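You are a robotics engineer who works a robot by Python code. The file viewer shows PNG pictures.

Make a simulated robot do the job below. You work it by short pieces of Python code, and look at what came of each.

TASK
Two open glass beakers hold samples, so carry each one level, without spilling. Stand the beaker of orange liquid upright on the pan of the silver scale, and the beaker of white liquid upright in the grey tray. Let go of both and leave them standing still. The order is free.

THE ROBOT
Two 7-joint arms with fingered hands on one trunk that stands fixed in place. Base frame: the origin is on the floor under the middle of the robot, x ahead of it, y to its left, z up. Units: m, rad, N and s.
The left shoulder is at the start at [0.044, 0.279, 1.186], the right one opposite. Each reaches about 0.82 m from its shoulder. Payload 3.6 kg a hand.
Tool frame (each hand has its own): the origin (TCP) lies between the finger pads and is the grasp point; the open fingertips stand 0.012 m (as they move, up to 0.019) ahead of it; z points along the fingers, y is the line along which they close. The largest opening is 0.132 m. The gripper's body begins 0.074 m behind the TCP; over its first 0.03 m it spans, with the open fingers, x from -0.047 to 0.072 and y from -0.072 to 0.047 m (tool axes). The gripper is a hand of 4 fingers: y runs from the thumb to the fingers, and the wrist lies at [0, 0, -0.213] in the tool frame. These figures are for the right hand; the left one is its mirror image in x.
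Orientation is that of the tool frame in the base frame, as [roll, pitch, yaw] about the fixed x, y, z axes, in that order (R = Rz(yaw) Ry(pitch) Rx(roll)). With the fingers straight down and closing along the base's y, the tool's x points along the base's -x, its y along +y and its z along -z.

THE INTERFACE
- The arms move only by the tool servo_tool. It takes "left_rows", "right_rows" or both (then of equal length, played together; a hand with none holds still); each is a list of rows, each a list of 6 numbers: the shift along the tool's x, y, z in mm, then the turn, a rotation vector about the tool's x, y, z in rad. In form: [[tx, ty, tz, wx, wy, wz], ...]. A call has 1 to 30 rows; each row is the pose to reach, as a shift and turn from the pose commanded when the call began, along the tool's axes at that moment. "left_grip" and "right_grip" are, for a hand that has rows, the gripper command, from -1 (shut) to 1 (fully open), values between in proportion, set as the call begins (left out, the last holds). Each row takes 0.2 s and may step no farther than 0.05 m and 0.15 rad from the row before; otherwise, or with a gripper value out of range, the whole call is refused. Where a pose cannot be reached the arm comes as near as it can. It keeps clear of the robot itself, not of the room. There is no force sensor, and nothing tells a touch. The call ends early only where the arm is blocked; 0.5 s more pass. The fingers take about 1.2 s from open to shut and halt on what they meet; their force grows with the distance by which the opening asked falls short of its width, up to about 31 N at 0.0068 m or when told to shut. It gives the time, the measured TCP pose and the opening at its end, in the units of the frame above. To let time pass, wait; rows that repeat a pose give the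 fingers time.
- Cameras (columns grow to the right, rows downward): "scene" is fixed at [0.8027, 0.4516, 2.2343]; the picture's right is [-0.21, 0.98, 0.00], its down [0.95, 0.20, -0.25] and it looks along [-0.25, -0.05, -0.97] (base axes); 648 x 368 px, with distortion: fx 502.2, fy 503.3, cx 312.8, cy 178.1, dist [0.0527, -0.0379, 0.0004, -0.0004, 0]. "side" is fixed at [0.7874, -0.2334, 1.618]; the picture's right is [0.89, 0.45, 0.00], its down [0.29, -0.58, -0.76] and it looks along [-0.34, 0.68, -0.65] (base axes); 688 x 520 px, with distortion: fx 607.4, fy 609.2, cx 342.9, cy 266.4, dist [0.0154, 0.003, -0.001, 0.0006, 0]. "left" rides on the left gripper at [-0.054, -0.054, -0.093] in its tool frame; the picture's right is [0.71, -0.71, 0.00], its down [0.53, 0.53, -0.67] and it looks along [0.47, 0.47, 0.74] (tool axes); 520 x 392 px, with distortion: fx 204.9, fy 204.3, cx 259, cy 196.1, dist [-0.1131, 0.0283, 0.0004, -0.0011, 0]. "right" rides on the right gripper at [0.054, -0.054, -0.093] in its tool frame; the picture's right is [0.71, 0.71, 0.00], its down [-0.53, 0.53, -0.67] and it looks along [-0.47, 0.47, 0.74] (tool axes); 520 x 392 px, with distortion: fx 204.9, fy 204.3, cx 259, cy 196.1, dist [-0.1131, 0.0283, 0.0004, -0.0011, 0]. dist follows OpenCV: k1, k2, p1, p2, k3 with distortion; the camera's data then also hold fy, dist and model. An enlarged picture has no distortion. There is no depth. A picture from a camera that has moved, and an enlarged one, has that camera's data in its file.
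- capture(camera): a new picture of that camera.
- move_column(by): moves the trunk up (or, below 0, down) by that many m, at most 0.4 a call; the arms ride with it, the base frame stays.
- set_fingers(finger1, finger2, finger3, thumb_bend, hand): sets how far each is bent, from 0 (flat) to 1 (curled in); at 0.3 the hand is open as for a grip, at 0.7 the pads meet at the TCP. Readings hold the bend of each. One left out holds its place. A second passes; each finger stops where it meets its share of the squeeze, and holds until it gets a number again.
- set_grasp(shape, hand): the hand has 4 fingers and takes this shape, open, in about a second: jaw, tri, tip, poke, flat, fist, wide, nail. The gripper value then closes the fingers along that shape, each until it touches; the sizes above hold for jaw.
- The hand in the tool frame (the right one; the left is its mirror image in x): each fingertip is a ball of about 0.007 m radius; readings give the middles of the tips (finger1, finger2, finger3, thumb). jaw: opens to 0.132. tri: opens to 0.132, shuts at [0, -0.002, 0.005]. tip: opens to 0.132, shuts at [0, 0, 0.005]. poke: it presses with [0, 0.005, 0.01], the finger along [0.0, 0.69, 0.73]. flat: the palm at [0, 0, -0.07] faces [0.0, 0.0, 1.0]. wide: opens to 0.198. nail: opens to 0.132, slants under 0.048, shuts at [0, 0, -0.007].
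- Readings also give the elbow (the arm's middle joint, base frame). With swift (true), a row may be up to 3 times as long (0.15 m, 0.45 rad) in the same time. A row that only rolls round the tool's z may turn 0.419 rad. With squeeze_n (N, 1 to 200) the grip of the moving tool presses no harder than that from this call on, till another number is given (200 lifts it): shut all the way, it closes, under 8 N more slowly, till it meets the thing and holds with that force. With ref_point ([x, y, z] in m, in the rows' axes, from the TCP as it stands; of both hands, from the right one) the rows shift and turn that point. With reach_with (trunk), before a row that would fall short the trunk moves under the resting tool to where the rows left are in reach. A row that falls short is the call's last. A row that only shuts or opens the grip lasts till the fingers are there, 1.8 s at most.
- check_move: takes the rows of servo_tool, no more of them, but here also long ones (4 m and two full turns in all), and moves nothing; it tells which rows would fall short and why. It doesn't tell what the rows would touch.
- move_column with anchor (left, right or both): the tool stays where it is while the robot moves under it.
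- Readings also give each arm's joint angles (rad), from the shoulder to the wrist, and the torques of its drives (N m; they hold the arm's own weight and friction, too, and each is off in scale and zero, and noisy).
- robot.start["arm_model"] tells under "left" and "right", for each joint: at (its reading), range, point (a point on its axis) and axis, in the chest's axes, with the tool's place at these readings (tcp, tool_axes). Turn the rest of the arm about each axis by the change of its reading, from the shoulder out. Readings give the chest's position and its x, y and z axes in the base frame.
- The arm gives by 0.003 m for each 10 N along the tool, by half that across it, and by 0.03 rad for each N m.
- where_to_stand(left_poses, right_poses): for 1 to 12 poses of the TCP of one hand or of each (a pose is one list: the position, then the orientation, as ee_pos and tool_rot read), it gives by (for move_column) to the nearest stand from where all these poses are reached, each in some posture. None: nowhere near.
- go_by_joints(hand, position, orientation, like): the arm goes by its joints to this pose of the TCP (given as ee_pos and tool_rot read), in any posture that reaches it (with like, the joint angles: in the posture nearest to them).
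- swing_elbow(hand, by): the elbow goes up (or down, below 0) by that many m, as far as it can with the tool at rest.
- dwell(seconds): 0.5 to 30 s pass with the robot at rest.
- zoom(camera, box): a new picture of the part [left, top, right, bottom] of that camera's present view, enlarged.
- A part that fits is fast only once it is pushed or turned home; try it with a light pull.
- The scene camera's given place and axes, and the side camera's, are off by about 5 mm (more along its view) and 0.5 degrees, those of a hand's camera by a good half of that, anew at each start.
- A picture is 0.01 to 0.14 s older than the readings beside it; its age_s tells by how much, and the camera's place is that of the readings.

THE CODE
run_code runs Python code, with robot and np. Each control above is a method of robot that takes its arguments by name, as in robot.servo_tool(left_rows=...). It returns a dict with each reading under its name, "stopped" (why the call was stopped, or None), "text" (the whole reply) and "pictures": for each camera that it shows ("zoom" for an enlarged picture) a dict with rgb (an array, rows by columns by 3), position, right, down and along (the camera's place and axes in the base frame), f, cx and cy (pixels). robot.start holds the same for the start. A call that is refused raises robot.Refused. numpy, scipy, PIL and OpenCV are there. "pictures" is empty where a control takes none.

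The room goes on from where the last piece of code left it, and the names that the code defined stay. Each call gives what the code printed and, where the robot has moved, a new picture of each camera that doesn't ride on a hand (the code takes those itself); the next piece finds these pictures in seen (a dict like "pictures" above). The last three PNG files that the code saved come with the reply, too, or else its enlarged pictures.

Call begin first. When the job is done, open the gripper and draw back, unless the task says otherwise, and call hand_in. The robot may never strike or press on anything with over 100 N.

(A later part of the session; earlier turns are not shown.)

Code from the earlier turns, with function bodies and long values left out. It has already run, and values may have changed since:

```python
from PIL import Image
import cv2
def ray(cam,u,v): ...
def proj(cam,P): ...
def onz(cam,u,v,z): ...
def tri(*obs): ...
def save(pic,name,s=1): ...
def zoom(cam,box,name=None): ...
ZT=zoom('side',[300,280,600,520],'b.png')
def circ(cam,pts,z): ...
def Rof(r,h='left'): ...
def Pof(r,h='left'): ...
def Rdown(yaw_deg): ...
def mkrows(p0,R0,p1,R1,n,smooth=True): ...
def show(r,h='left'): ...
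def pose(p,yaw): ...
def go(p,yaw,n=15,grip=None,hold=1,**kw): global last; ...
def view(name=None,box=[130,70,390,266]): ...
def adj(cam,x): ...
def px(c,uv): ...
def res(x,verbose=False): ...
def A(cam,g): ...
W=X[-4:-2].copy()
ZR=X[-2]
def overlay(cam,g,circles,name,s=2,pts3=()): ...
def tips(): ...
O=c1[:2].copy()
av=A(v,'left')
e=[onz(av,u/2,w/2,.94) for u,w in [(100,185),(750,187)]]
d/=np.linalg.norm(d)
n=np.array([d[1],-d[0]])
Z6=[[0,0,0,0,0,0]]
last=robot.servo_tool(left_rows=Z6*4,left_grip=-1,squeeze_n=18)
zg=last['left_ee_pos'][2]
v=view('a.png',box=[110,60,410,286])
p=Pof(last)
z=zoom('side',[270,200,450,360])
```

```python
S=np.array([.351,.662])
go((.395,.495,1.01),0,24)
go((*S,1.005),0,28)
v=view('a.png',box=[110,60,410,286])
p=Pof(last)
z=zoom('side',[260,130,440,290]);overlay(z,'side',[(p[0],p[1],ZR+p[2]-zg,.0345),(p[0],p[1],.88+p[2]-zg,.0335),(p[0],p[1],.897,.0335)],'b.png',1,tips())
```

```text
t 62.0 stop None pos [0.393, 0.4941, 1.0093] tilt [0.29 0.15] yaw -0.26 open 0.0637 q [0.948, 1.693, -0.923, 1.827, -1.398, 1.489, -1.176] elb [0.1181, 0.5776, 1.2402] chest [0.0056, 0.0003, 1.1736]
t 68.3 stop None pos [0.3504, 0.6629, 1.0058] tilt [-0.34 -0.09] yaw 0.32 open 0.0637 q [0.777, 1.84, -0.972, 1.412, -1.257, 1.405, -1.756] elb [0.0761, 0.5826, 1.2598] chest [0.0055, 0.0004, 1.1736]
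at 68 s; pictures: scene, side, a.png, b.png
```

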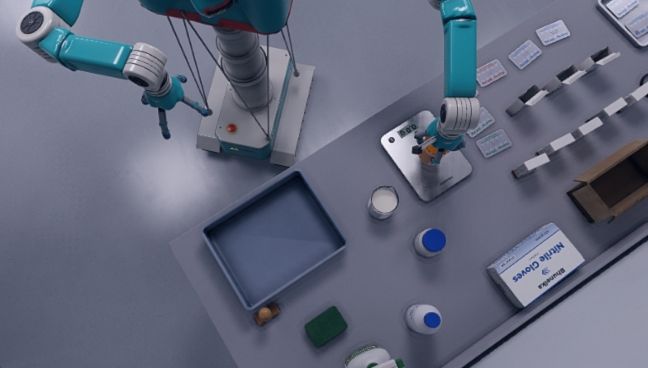

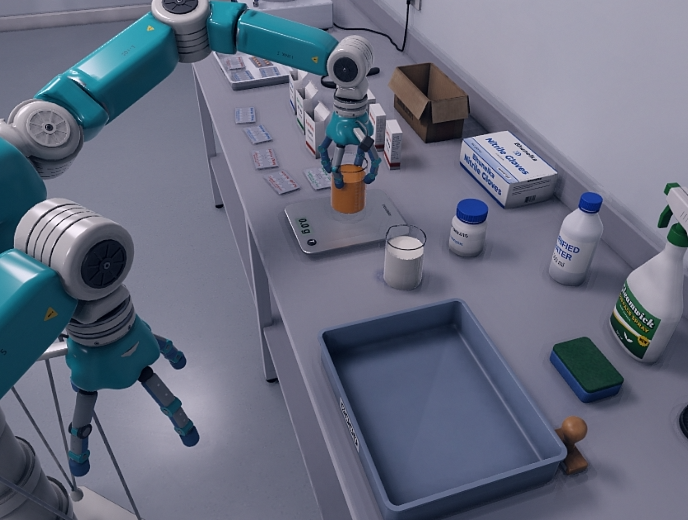

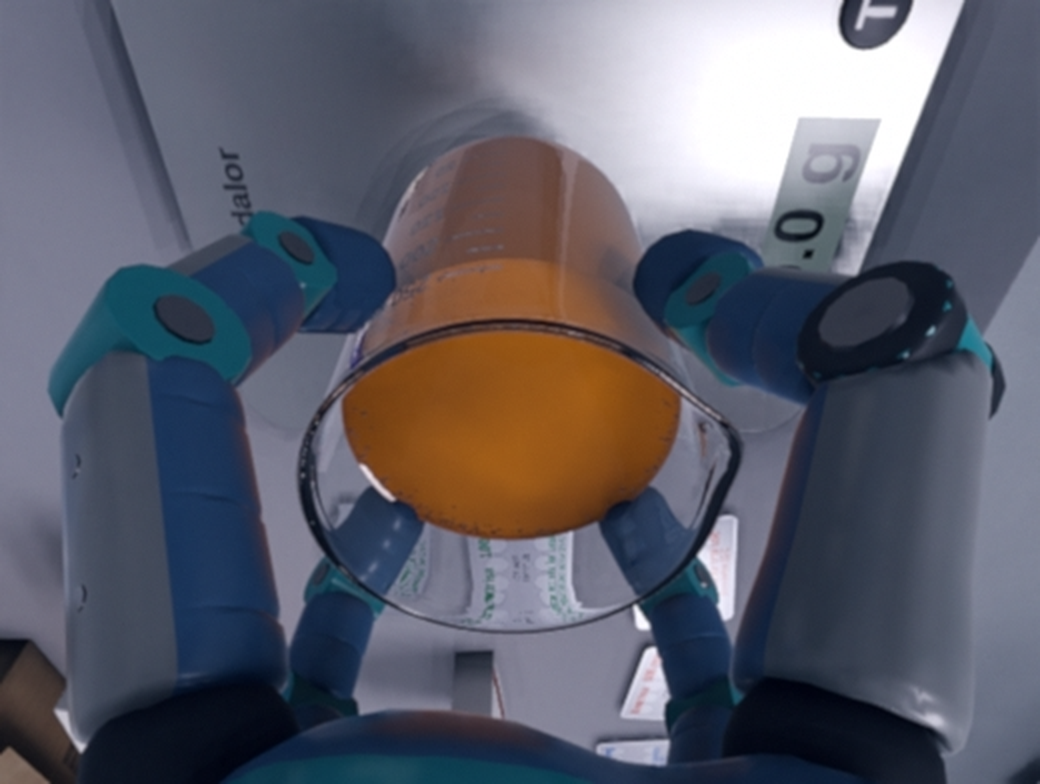

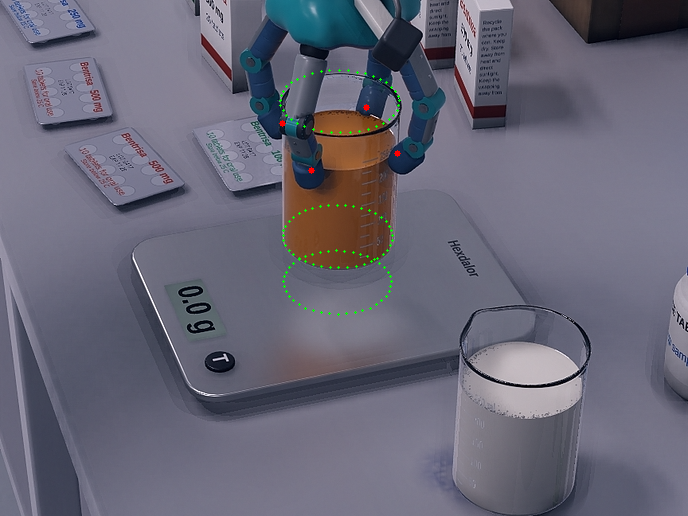

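```python
go((*S,0.977),0,12)
def dz(mm,n=4):
    global last
    last=robot.servo_tool(left_rows=[[0,0,float(mm*(i+1)/n),0,0,0] for i in range(n)]+[[0,0,float(mm),0,0,0]])
    show(last);print('   tq',last['left_joint torques'])
ims=[]
def disp(): ims.append(cv2.resize(zoom('side',[285,165,405,255])['rgb'],(516,387)))
print(last['left_joint torques']);disp()
dz(2);disp()
dz(2);disp()
Image.fromarray(np.hstack(ims)).save('a.png')
```

```text
t 71.4 stop None pos [0.3508, 0.662, 0.9752] tilt [0.11 0.03] yaw -0.15 open 0.0637 q [0.731, 1.82, -0.995, 1.426, -1.26, 1.326, -1.756] elb [0.0792, 0.585, 1.2539] chest [0.0054, 0.0003, 1.1736]
[9.45, 15.13, 7.74, -2.63, -0.06, -0.08, 0.0]
t 72.9 stop None pos [0.3518, 0.6614, 0.9734] tilt [0.11 0.03] yaw -0.15 open 0.0637 q [0.73, 1.817, -0.997, 1.424, -1.26, 1.321, -1.756] elb [0.0755, 0.5832, 1.2485] chest [0.0054, 0.0004, 1.1736]
   tq [9.1, 14.99, 7.74, -2.66, -0.06, -0.04, 0.0]
t 74.4 stop None pos [0.352, 0.6621, 0.9716] tilt [0.11 0.03] yaw -0.15 open 0.0633 q [0.728, 1.817, -0.998, 1.426, -1.262, 1.318, -1.756] elb [0.0806, 0.5845, 1.2509] chest [0.0055, 0.0004, 1.1736]
   tq [9.1, 14.87, 7.7, -2.73, -0.06, -0.04, -0.01]
at 74 s; pictures: scene, side, a.png
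```

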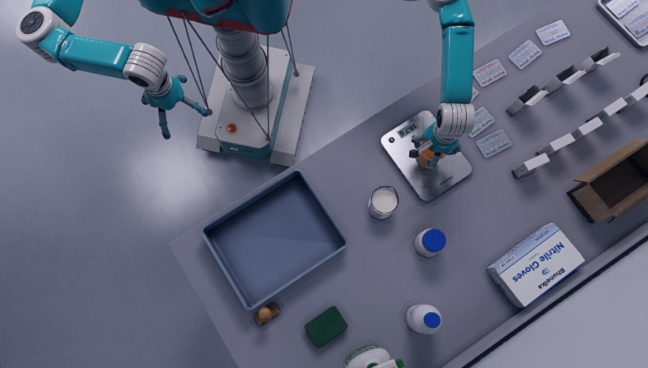

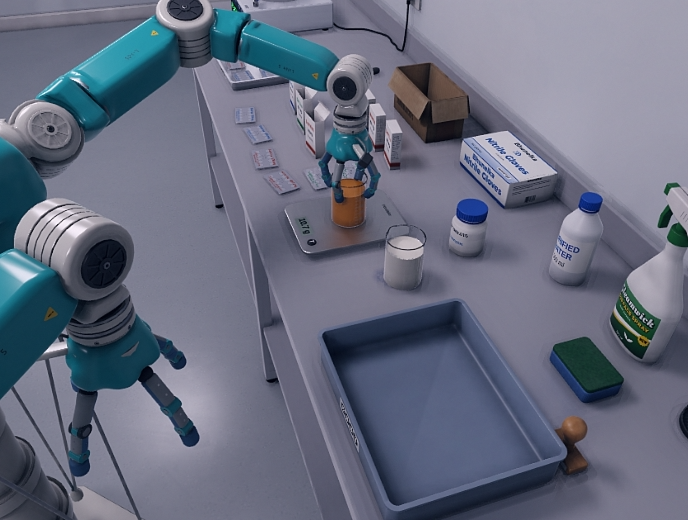

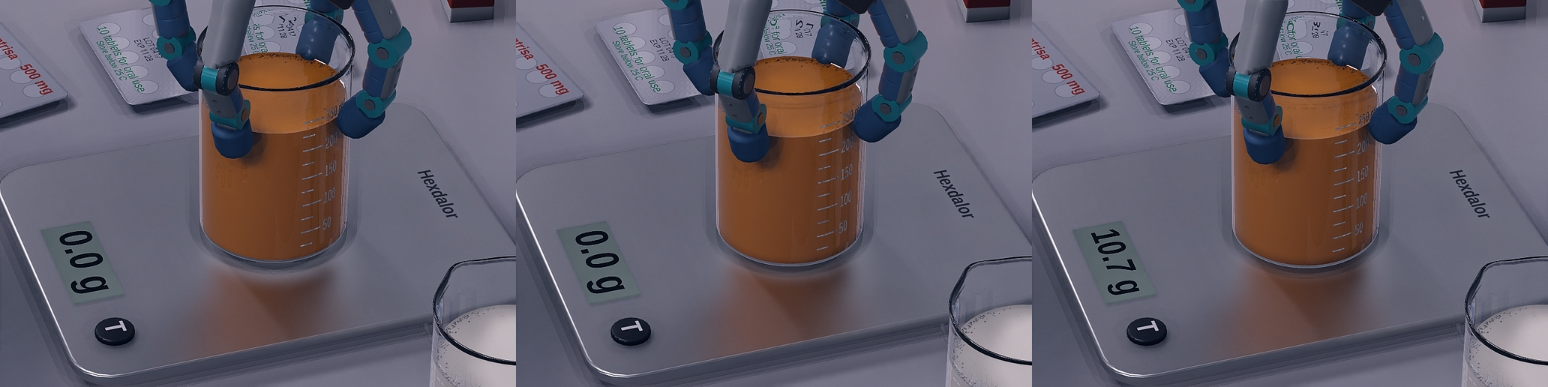

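```python
ims=[]
dz(1);disp()
last=robot.servo_tool(left_rows=Z6*4,left_grip=-1,squeeze_n=4);show(last);disp()
last=robot.servo_tool(left_rows=Z6*4,left_grip=0.2);show(last)
last=robot.servo_tool(left_rows=Z6*4,left_grip=0.55);show(last);disp()
Image.fromarray(np.hstack(ims)).save('a.png')
v=view('b.png',box=[110,60,410,286])
```

```text
t 75.9 stop None pos [0.3519, 0.6621, 0.9712] tilt [0.11 0.09] yaw -0.15 open 0.0634 q [0.726, 1.815, -0.998, 1.424, -1.262, 1.316, -1.756] elb [0.0783, 0.5848, 1.2502] chest [0.0052, -0.0, 1.1736]
   tq [7.15, 12.64, 6.03, -2.25, -0.01, 0.11, -0.01]
t 77.2 stop None pos [0.3518, 0.662, 0.9713] tilt [0.11 0.03] yaw -0.15 open 0.0655 q [0.726, 1.815, -0.998, 1.424, -1.262, 1.316, -1.756] elb [0.0783, 0.5848, 1.2502] chest [0.0052, -0.0001, 1.1736]
t 78.9 stop None pos [0.3519, 0.6617, 0.9708] tilt [0.11 0.03] yaw -0.15 open 0.0786 q [0.724, 1.815, -0.998, 1.424, -1.262, 1.314, -1.756] elb [0.0783, 0.5848, 1.2502] chest [0.0053, 0.0001, 1.1736]
t 80.5 stop None pos [0.352, 0.6617, 0.9708] tilt [0.11 0.03] yaw -0.15 open 0.1 q [0.724, 1.815, -0.998, 1.424, -1.262, 1.314, -1.756] elb [0.0783, 0.5848, 1.2502] chest [0.0053, 0.0001, 1.1736]
at 81 s; pictures: scene, side, a.png, b.png
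```

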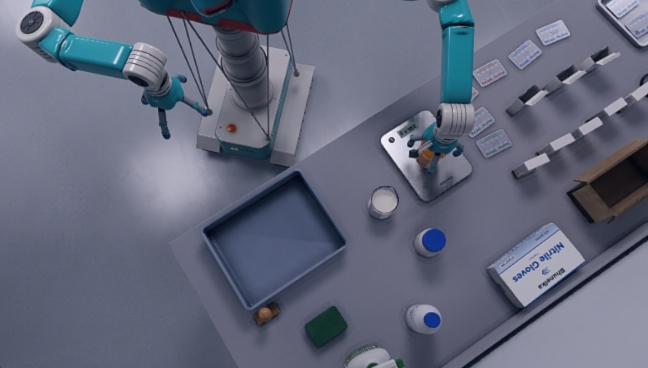

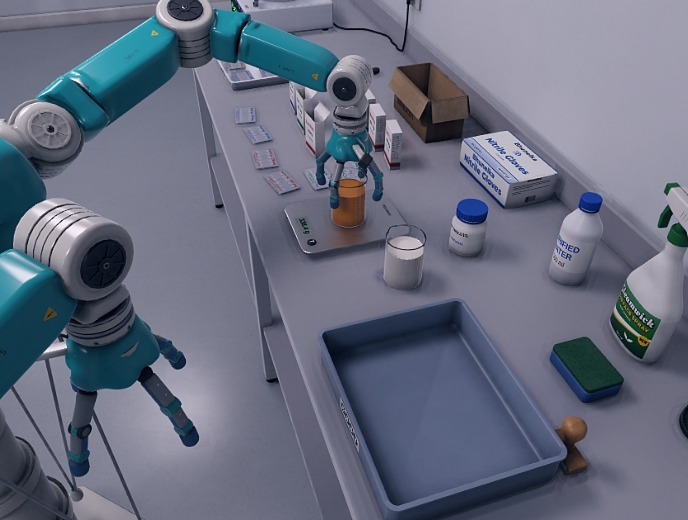

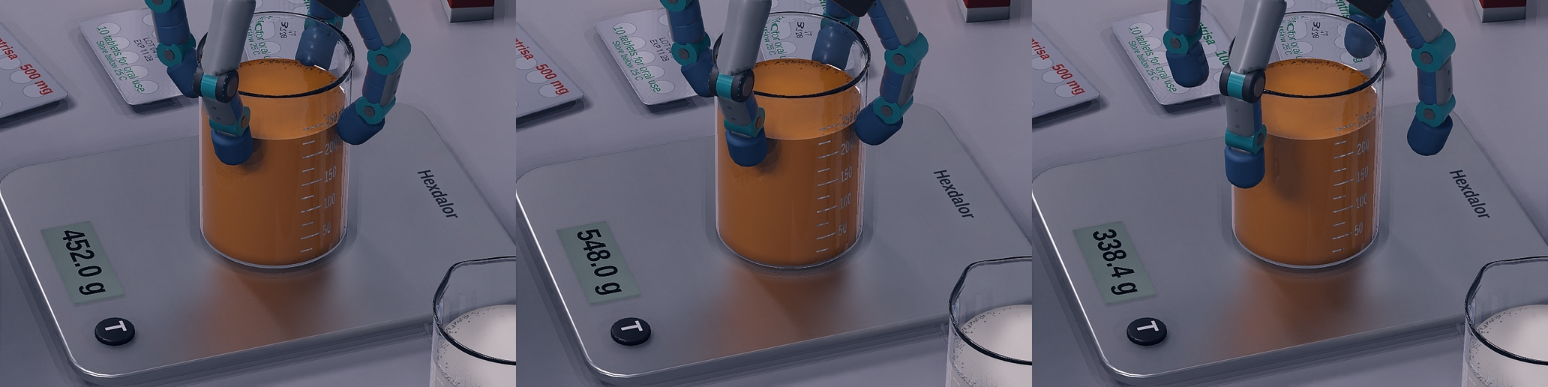

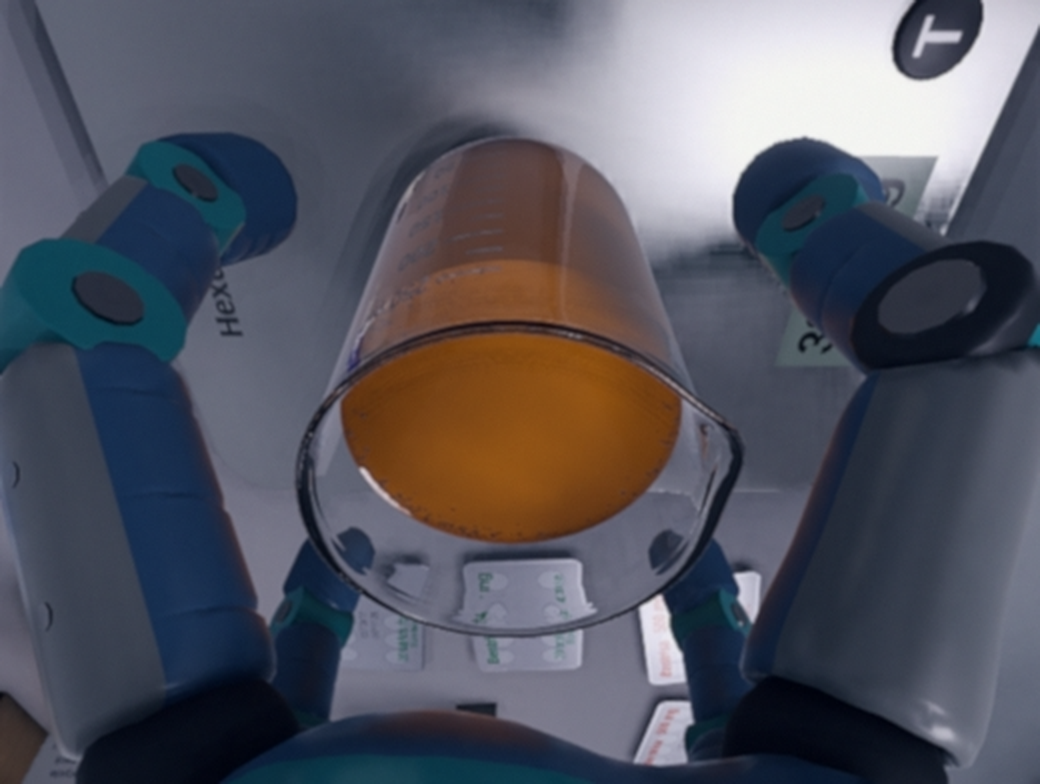

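```python
p=Pof(last)
go((p[0],p[1],1.06),0,12)
go((*W,1.055),20,16)
go((*W,1.01),20,10)
last=robot.dwell(seconds=1)
v=view(box=[110,30,410,256]);overlay(v,'left',[(*W,ZR,.0345)],'a.png',2,tips())
z=zoom('side',[280,160,460,320]);overlay(z,'side',[(*W,ZR,.0345)],'b.png',1,tips())
```

```text
t 83.4 stop None pos [0.351, 0.6623, 1.0613] tilt [0.11 0.03] yaw -0.15 open 0.1 q [0.845, 1.862, -0.888, 1.377, -1.267, 1.56, -1.766] elb [0.0707, 0.5811, 1.2706] chest [0.0052, 0.0001, 1.1736]
t 86.9 stop None pos [0.5133, 0.5605, 1.0531] tilt [0.16 0.22] yaw 19.97 open 0.1 q [1.269, 1.307, -0.979, 1.019, -1.585, 1.749, -1.227] elb [0.2262, 0.5302, 1.2179] chest [0.0054, 0.0012, 1.1707]
t 89.2 stop None pos [0.5112, 0.5615, 1.0111] tilt [ 0.01 -0.03] yaw 20.09 open 0.1 q [1.178, 1.304, -0.983, 1.054, -1.571, 1.665, -1.215] elb [0.2231, 0.5361, 1.1995] chest [0.0053, 0.0012, 1.1707]
at 90 s; pictures: scene, side, a.png, b.png
```

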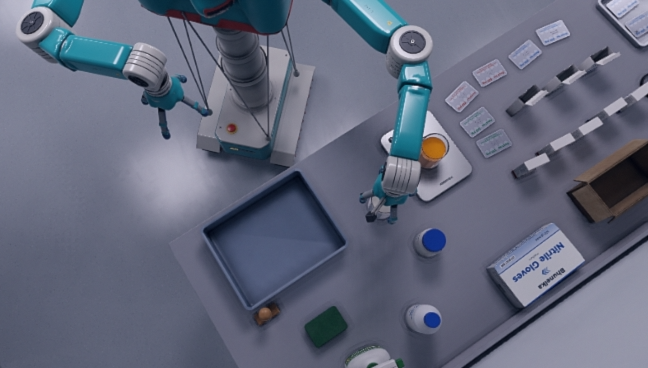

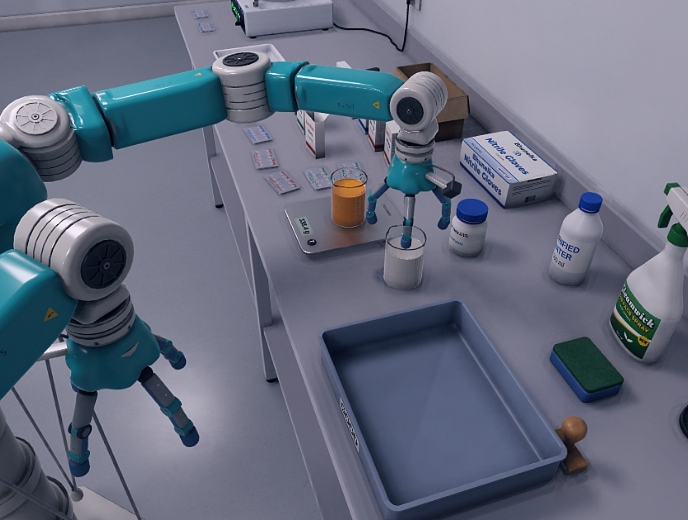

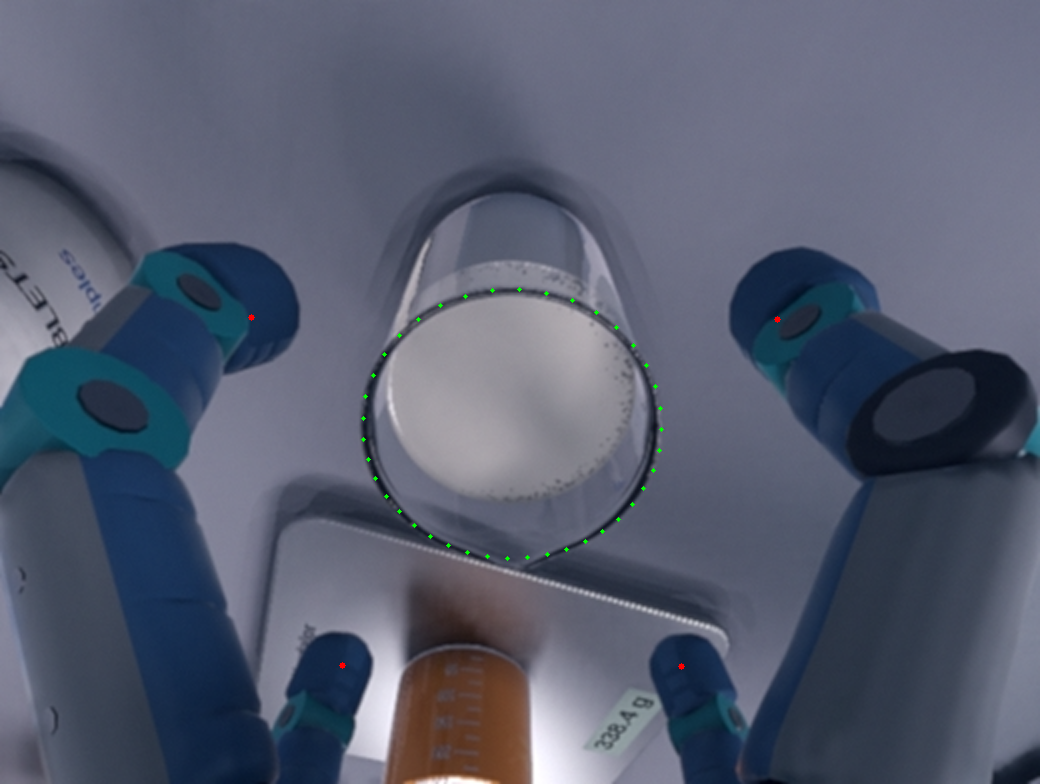

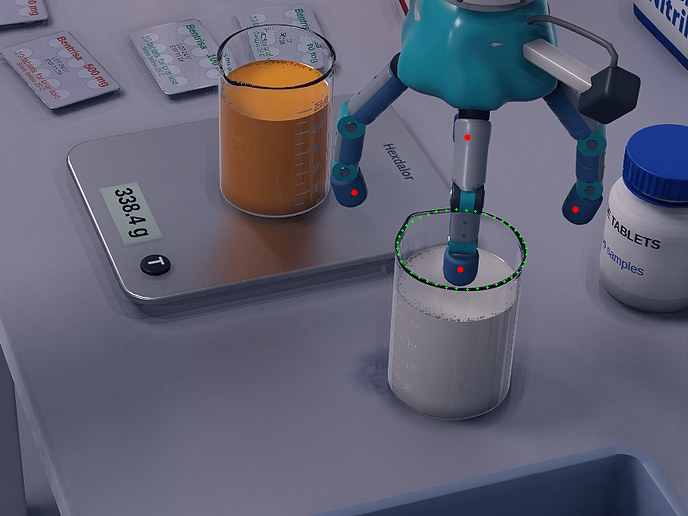

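```python
go((*W,0.954),20,12)
v=view(box=[110,60,410,286]);overlay(v,'left',[(*W,ZR,.0345)],'a.png',2,tips())
z=zoom('side',[280,160,460,320]);overlay(z,'side',[(*W,ZR,.0345)],'b.png',1,tips())
```

```text
t 93.0 stop None pos [0.5118, 0.5608, 0.9549] tilt [-0.06 -0.18] yaw 20.09 open 0.1 q [1.08, 1.271, -0.997, 1.061, -1.58, 1.552, -1.208] elb [0.2263, 0.5321, 1.174] chest [0.0054, 0.0012, 1.1707]
at 93 s; pictures: scene, side, a.png, b.png
```

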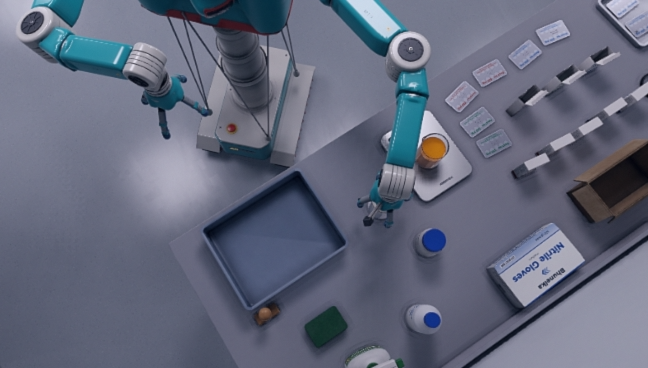

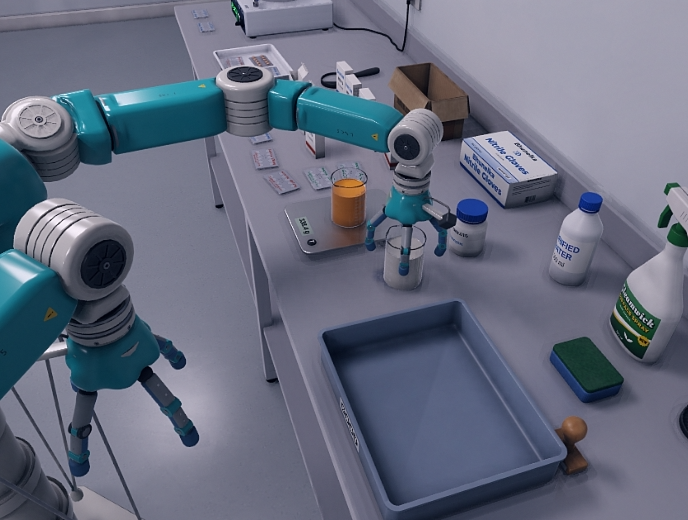

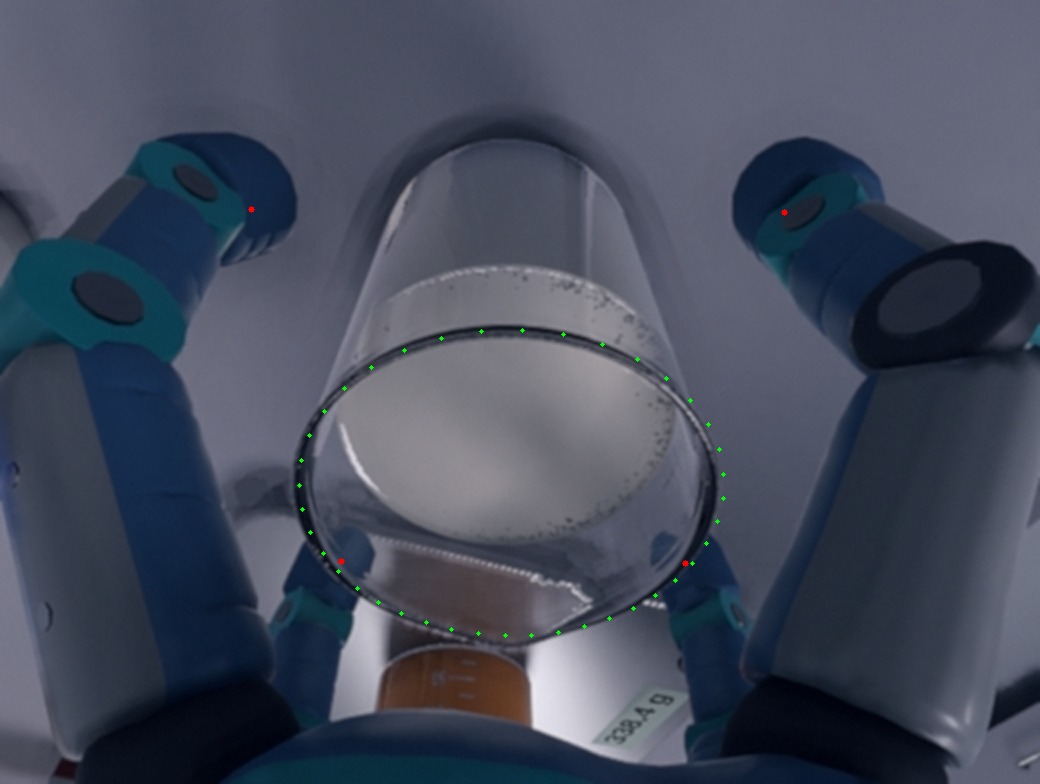

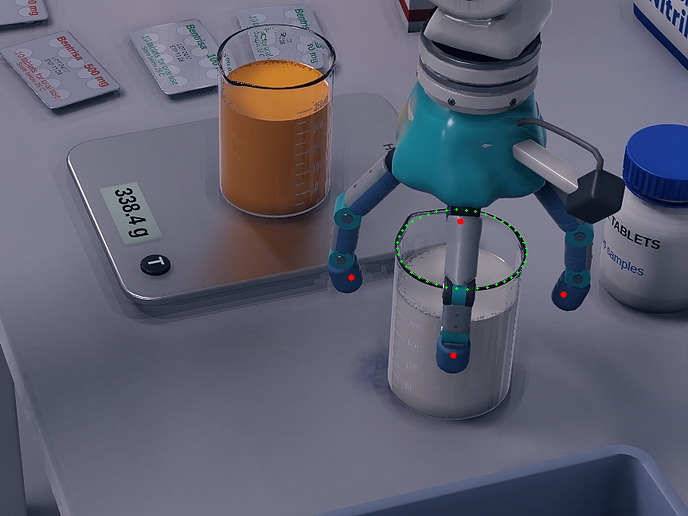

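```python
last=robot.servo_tool(left_rows=Z6*3,left_grip=0.22);show(last)
last=robot.servo_tool(left_rows=Z6*8,left_grip=-1,squeeze_n=6);show(last);print(last['left_fingertips'])
last=robot.servo_tool(left_rows=Z6*4,left_grip=-1,squeeze_n=18);show(last);print(last['left_fingertips'],last['left_joint torques'])
zg=last['left_ee_pos'][2]
v0=view(box=[110,60,410,286])
go((*W,0.975),20,10);print(last['left_fingertips'],last['left_joint torques'])
v=view(box=[110,60,410,286])
Image.fromarray(np.hstack([v0['rgb'],v['rgb']])).save('a.png')
p=Pof(last)
z=zoom('side',[280,160,460,320]);overlay(z,'side',[(p[0],p[1],ZR+p[2]-zg,.0345),(p[0],p[1],.88+p[2]-zg,.0335)],'b.png',1,tips())
zt=zoom('side',[300,280,600,520])
g=lambda im:cv2.cvtColor(im,cv2.COLOR_RGB2GRAY)
Image.fromarray(np.clip(np.dstack([g(ZT['rgb']),g(zt['rgb']),g(zt['rgb'])])*1.8,0,255).astype(np.uint8)).save('c.png')
```

```text
t 94.6 stop None pos [0.5117, 0.5609, 0.955] tilt [ 0.01 -0.03] yaw 20.09 open 0.0794 q [1.082, 1.271, -0.997, 1.061, -1.58, 1.552, -1.208] elb [0.2263, 0.5321, 1.174] chest [0.0053, 0.0013, 1.1707]
t 97.2 stop None pos [0.5117, 0.561, 0.9546] tilt [-0.1  -0.07] yaw 20.09 open 0.0634 q [1.08, 1.271, -0.997, 1.061, -1.58, 1.552, -1.208] elb [0.2263, 0.5321, 1.174] chest [0.0054, 0.0014, 1.1707]
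[[-0.0377, -0.0004, 0.0048], [0.0001, 0.0394, 0.0055], [0.0393, 0.0003, 0.0037], [-0.0006, -0.037, 0.0044]]
t 98.5 stop None pos [0.5124, 0.5606, 0.9547] tilt [-0.1  -0.07] yaw 20.09 open 0.0618 q [1.08, 1.271, -0.997, 1.061, -1.58, 1.55, -1.208] elb [0.2263, 0.5321, 1.174] chest [0.0054, 0.0014, 1.1707]
[[-0.0377, -0.0004, 0.0048], [-0.0002, 0.0384, 0.0048], [0.038, -0.0004, 0.0042], [0.0003, -0.0359, 0.0049]] [16.46, 10.51, 6.78, -0.08, -0.04, -0.09, -0.01]
t 101.9 stop None pos [0.5111, 0.5624, 0.9734] tilt [-0.06 -0.18] yaw 20.09 open 0.0618 q [1.11, 1.288, -0.99, 1.066, -1.574, 1.59, -1.21] elb [0.2228, 0.5343, 1.1824] chest [0.0056, 0.0016, 1.1707]
[[-0.0377, -0.0004, 0.0048], [-0.0002, 0.0384, 0.0048], [0.038, -0.0004, 0.0042], [0.0003, -0.0359, 0.0049]] [17.11, 11.13, 7.36, -0.12, -0.05, -0.06, 0.0]
at 102 s; pictures: scene, side, a.png, b.png, c.png
```

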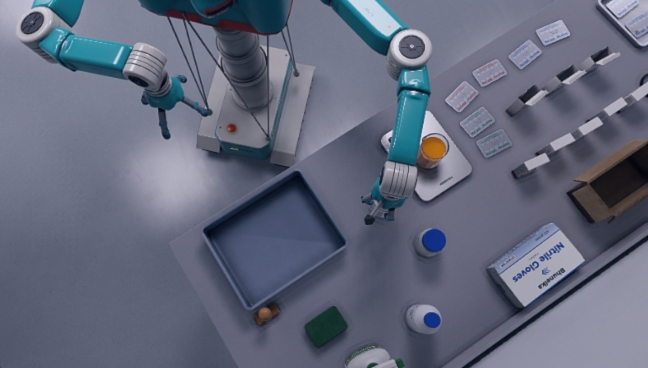

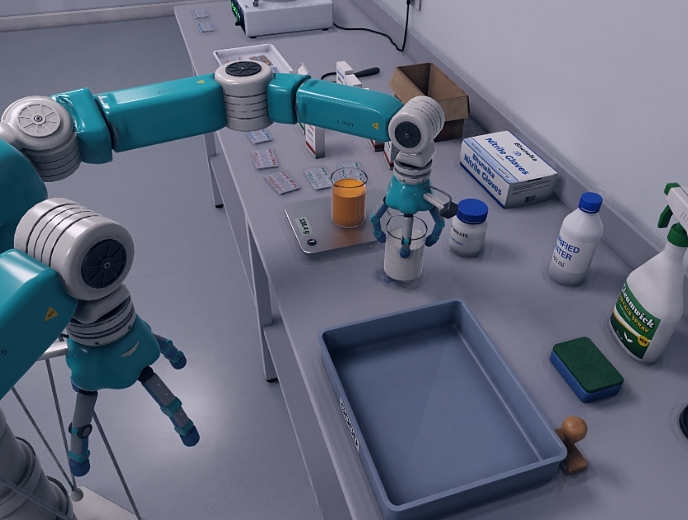

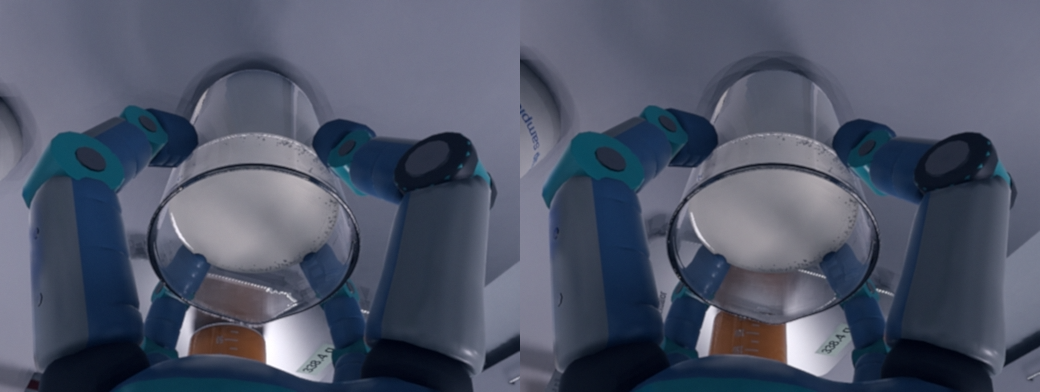

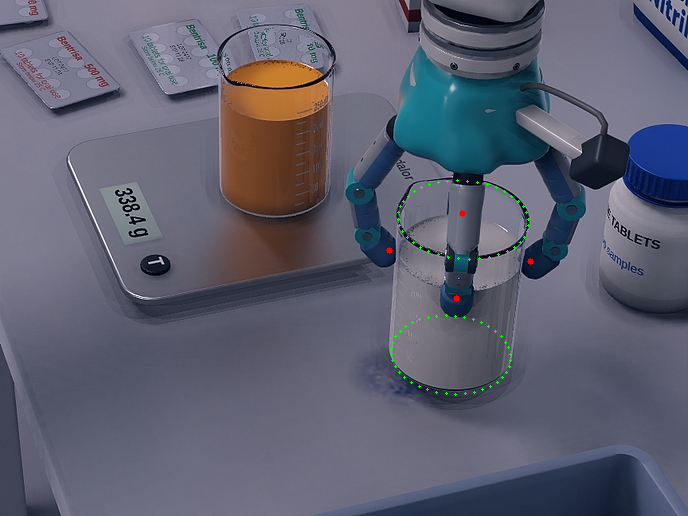

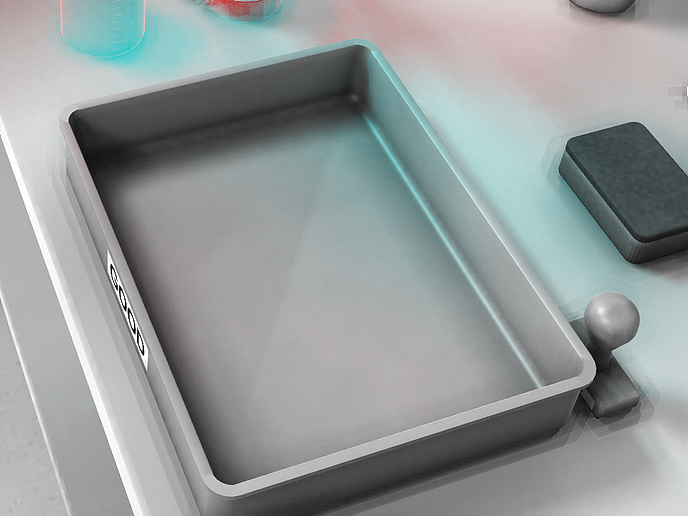

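```python
T=np.array([.615,.33])
for zz in (1.05,.955):
    print(robot.check_move(left_rows=mkrows(Pof(last),Rof(last),(*T,zz),Rdown(20),10,False))['text'])
go((*W,1.05),20,15)
c=robot.check_move(left_rows=mkrows(Pof(last),Rof(last),(*T,1.05),Rdown(20),29))['text'];print(c)
if c.startswith('every row'):
    go((*T,1.05),20,29)
p=Pof(last)
v=view('a.png',box=[60,0,460,300])
z=zoom('side',[300,200,600,500]);overlay(z,'side',[(p[0],p[1],ZR+p[2]-zg,.0345),(p[0],p[1],.88+p[2]-zg,.0335),(p[0],p[1],.883,.0335)],'b.png',1,tips())
```

```text
every row is in reach
left fingertips at the last pose, as now bent (base frame): [[0.651, 0.342, 1.045], [0.602, 0.366, 1.045], [0.58, 0.316, 1.045], [0.628, 0.295, 1.045]]
every row is in reach
left fingertips at the last pose, as now bent (base frame): [[0.652, 0.342, 0.95], [0.602, 0.366, 0.95], [0.58, 0.316, 0.95], [0.628, 0.295, 0.95]]
t 105.6 stop None pos [0.5129, 0.5606, 1.0508] tilt [-0.22  0.26] yaw 20.09 open 0.0618 q [1.264, 1.306, -0.979, 1.025, -1.585, 1.751, -1.22] elb [0.2264, 0.5286, 1.2142] chest [0.0056, 0.0015, 1.1707]
every row is in reach
left fingertips at the last pose, as now bent (base frame): [[0.65, 0.342, 1.046], [0.601, 0.366, 1.046], [0.579, 0.317, 1.046], [0.627, 0.296, 1.046]]
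t 112.1 stop None pos [0.6156, 0.3294, 1.0503] tilt [ 0.27 -0.06] yaw 20.2 open 0.0618 q [1.504, 0.775, -1.058, 0.805, -1.672, 1.756, -0.894] elb [0.334, 0.3962, 1.213] chest [0.0058, 0.0014, 1.1707]
at 112 s; pictures: scene, side, a.png, b.png
```

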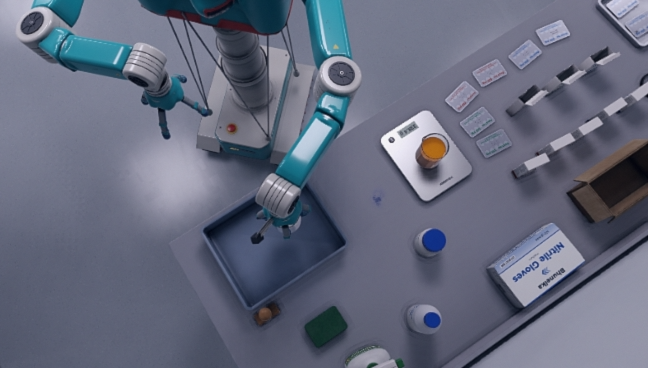

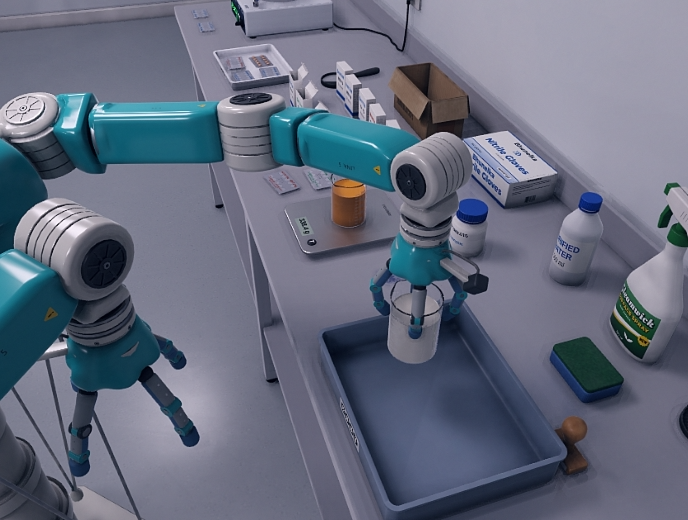

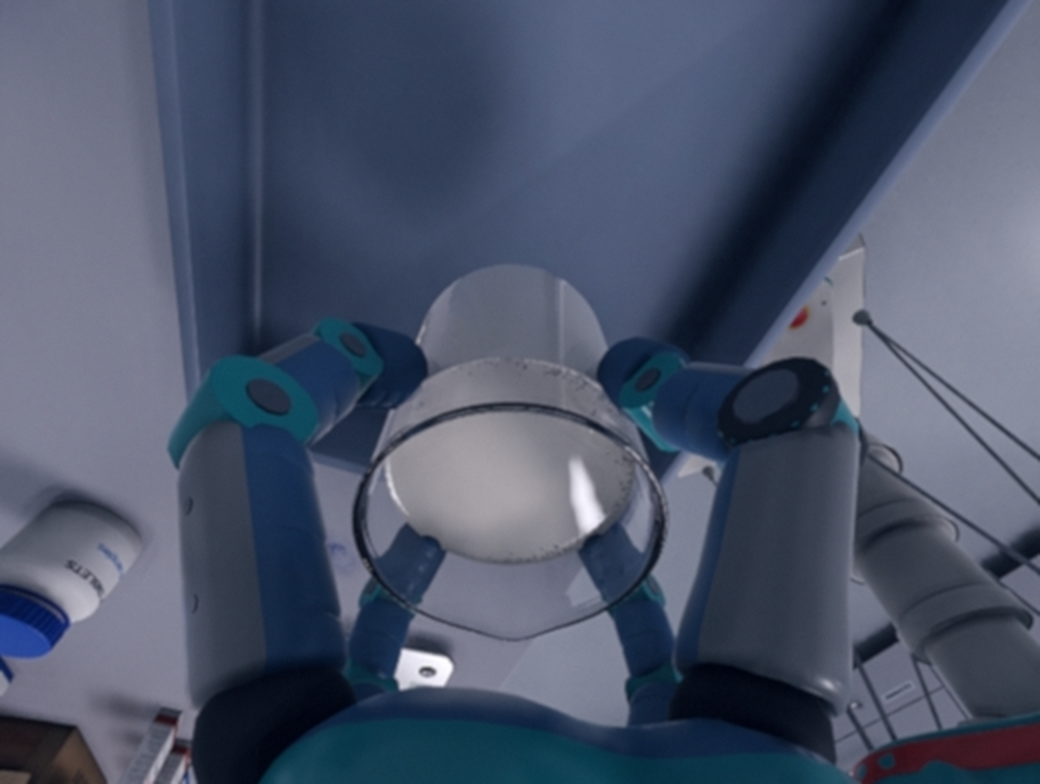

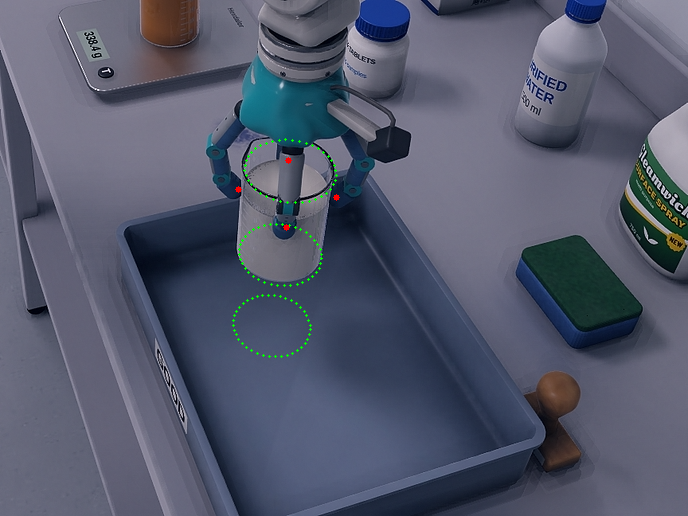

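```python
go((*T,0.967),20,18);print(last['left_joint torques'])
t0=last['left_joint torques'][0]
for i in range(9):
    dz(1.5,3)
    if last['left_joint torques'][0]<t0-1.4 or last['left_ee_pos'][2]<zg: break
v=view('a.png',box=[110,60,410,286])
p=Pof(last)
z=zoom('side',[330,280,490,420],'b.png')
```

```text
t 116.4 stop None pos [0.6141, 0.3297, 0.967] tilt [ 0.18 -0.16] yaw 19.63 open 0.062 q [1.367, 0.763, -1.08, 0.862, -1.695, 1.616, -0.876] elb [0.3326, 0.3996, 1.1725] chest [0.0058, 0.0014, 1.1707]
[23.29, 7.08, 6.26, 0.83, -0.08, -0.06, -0.01]
t 117.7 stop None pos [0.6133, 0.3286, 0.9652] tilt [ 0.18 -0.16] yaw 19.63 open 0.0619 q [1.363, 0.764, -1.08, 0.867, -1.695, 1.614, -0.873] elb [0.3333, 0.4013, 1.1722] chest [0.0059, 0.0014, 1.1707]
   tq [23.0, 7.78, 6.29, 0.46, -0.06, -0.06, -0.02]
t 119.0 stop None pos [0.6144, 0.3298, 0.965] tilt [ 0.18 -0.16] yaw 19.63 open 0.0621 q [1.361, 0.761, -1.082, 0.862, -1.695, 1.613, -0.876] elb [0.3332, 0.4062, 1.1694] chest [0.0058, 0.0014, 1.1707]
   tq [23.14, 7.25, 6.22, 0.93, -0.08, -0.07, -0.01]
t 120.3 stop None pos [0.6131, 0.3302, 0.9618] tilt [ 0.18 -0.16] yaw 19.63 open 0.0621 q [1.358, 0.761, -1.082, 0.862, -1.696, 1.607, -0.876] elb [0.3327, 0.4028, 1.1685] chest [0.0058, 0.0014, 1.1707]
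   tq [23.54, 7.03, 6.27, 0.95, -0.08, -0.04, 0.01]
t 121.6 stop None pos [0.6125, 0.3289, 0.9611] tilt [ 0.18 -0.16] yaw 19.63 open 0.0621 q [1.354, 0.763, -1.084, 0.866, -1.696, 1.606, -0.874] elb [0.3298, 0.4028, 1.166] chest [0.0058, 0.0014, 1.1707]
   tq [23.23, 7.82, 6.31, 0.63, -0.08, -0.05, -0.02]
t 122.9 stop None pos [0.6133, 0.3301, 0.9593] tilt [ 0.18 -0.16] yaw 19.63 open 0.062 q [1.354, 0.761, -1.084, 0.864, -1.696, 1.604, -0.874] elb [0.3298, 0.4028, 1.166] chest [0.0058, 0.0014, 1.1707]
   tq [23.14, 7.19, 6.24, 0.86, -0.07, -0.06, 0.0]
t 124.2 stop None pos [0.6141, 0.3302, 0.9579] tilt [ 0.18 -0.16] yaw 19.63 open 0.0623 q [1.351, 0.759, -1.084, 0.859, -1.698, 1.6, -0.878] elb [0.3303, 0.4027, 1.1665] chest [0.0058, 0.0014, 1.1707]
   tq [23.2, 7.05, 6.32, 0.88, -0.08, -0.06, -0.01]
t 125.5 stop None pos [0.6136, 0.3297, 0.9576] tilt [ 0.18 -0.16] yaw 19.63 open 0.0622 q [1.351, 0.759, -1.086, 0.862, -1.698, 1.6, -0.876] elb [0.3303, 0.4027, 1.1665] chest [0.0057, 0.0013, 1.1707]
   tq [21.69, 6.55, 5.72, 0.93, -0.03, -0.03, 0.0]
at 126 s; pictures: scene, side, a.png, b.png
```

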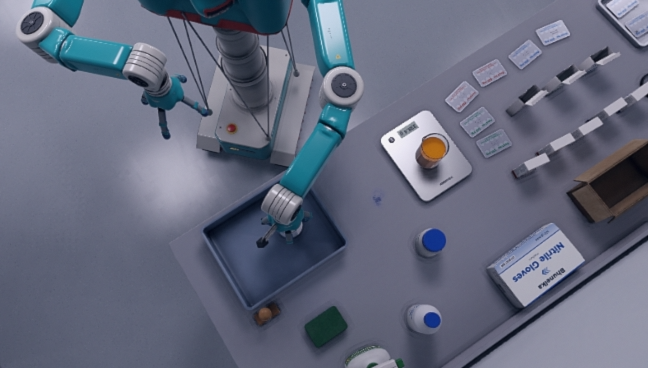

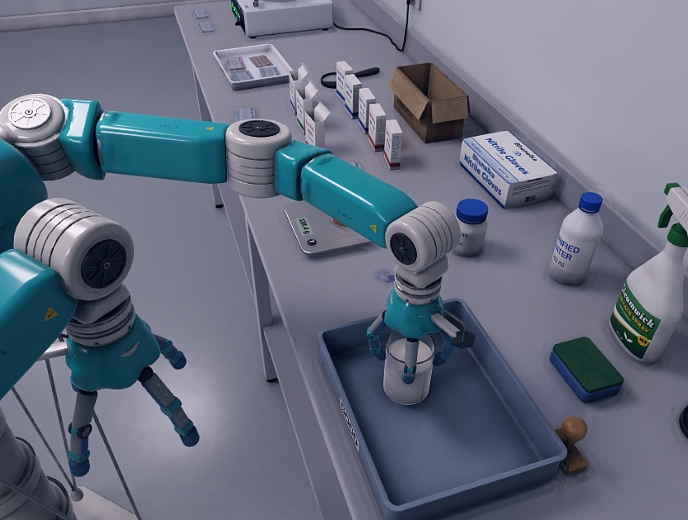

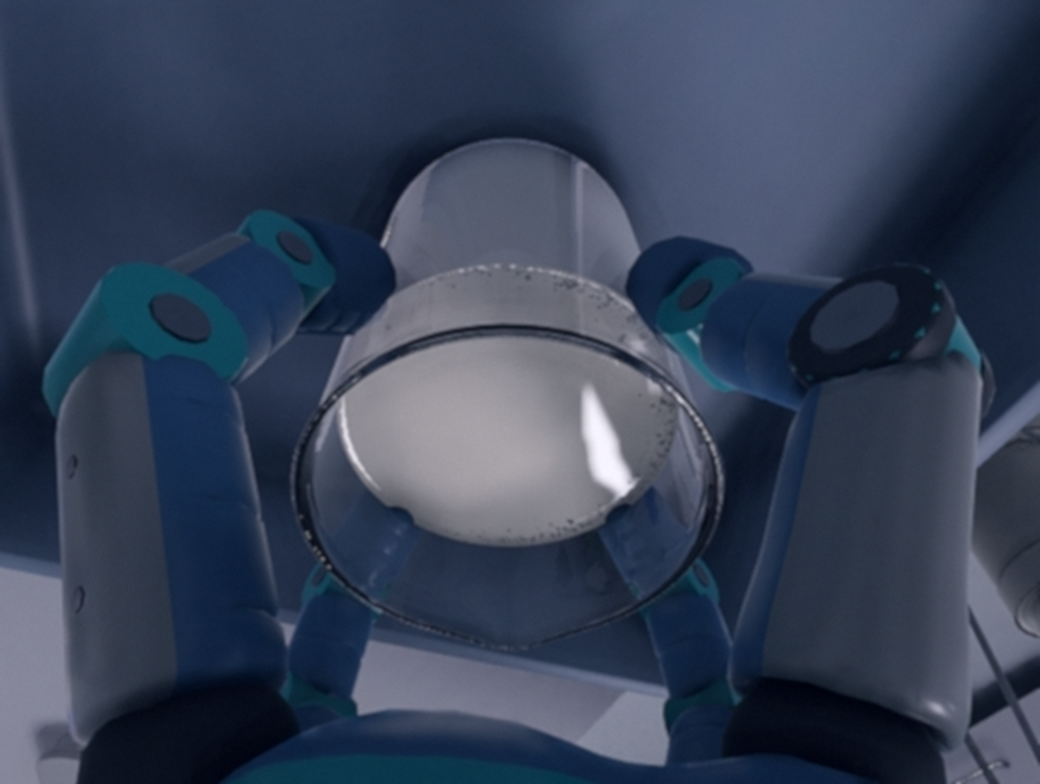

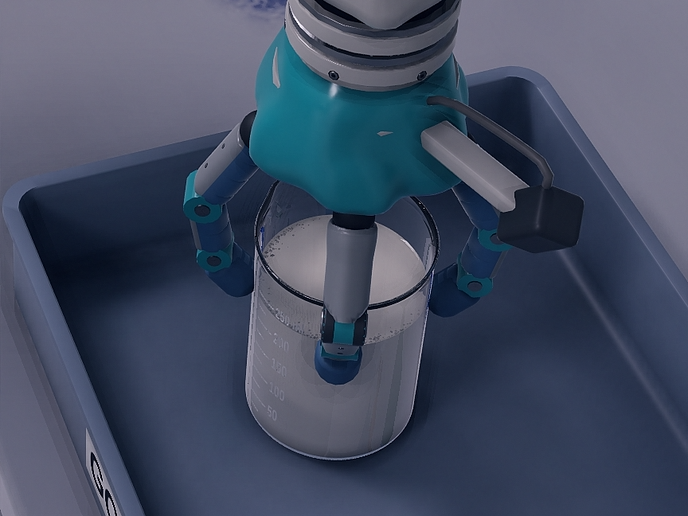

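```python
last=robot.servo_tool(left_rows=Z6*4,left_grip=-1,squeeze_n=4);show(last)
last=robot.servo_tool(left_rows=Z6*4,left_grip=0.2);show(last)
last=robot.servo_tool(left_rows=Z6*4,left_grip=0.6);show(last)
v=view('a.png',box=[110,60,410,286])
z=zoom('side',[330,280,490,420],'b.png')
```

```text
t 126.8 stop None pos [0.6133, 0.3298, 0.9581] tilt [ 0.18 -0.16] yaw 19.63 open 0.0634 q [1.351, 0.759, -1.084, 0.864, -1.698, 1.6, -0.876] elb [0.3303, 0.4027, 1.1665] chest [0.0055, 0.0013, 1.1707]
t 128.6 stop None pos [0.614, 0.3302, 0.9576] tilt [ 0.18 -0.16] yaw 19.63 open 0.0788 q [1.349, 0.759, -1.086, 0.864, -1.698, 1.599, -0.874] elb [0.3305, 0.4027, 1.1674] chest [0.0055, 0.0012, 1.1707]
t 130.2 stop None pos [0.614, 0.3302, 0.9576] tilt [ 0.18 -0.16] yaw 19.63 open 0.1034 q [1.349, 0.759, -1.086, 0.864, -1.698, 1.599, -0.874] elb [0.3296, 0.4058, 1.1676] chest [0.0055, 0.0012, 1.1707]
at 130 s; pictures: scene, side, a.png, b.png
```

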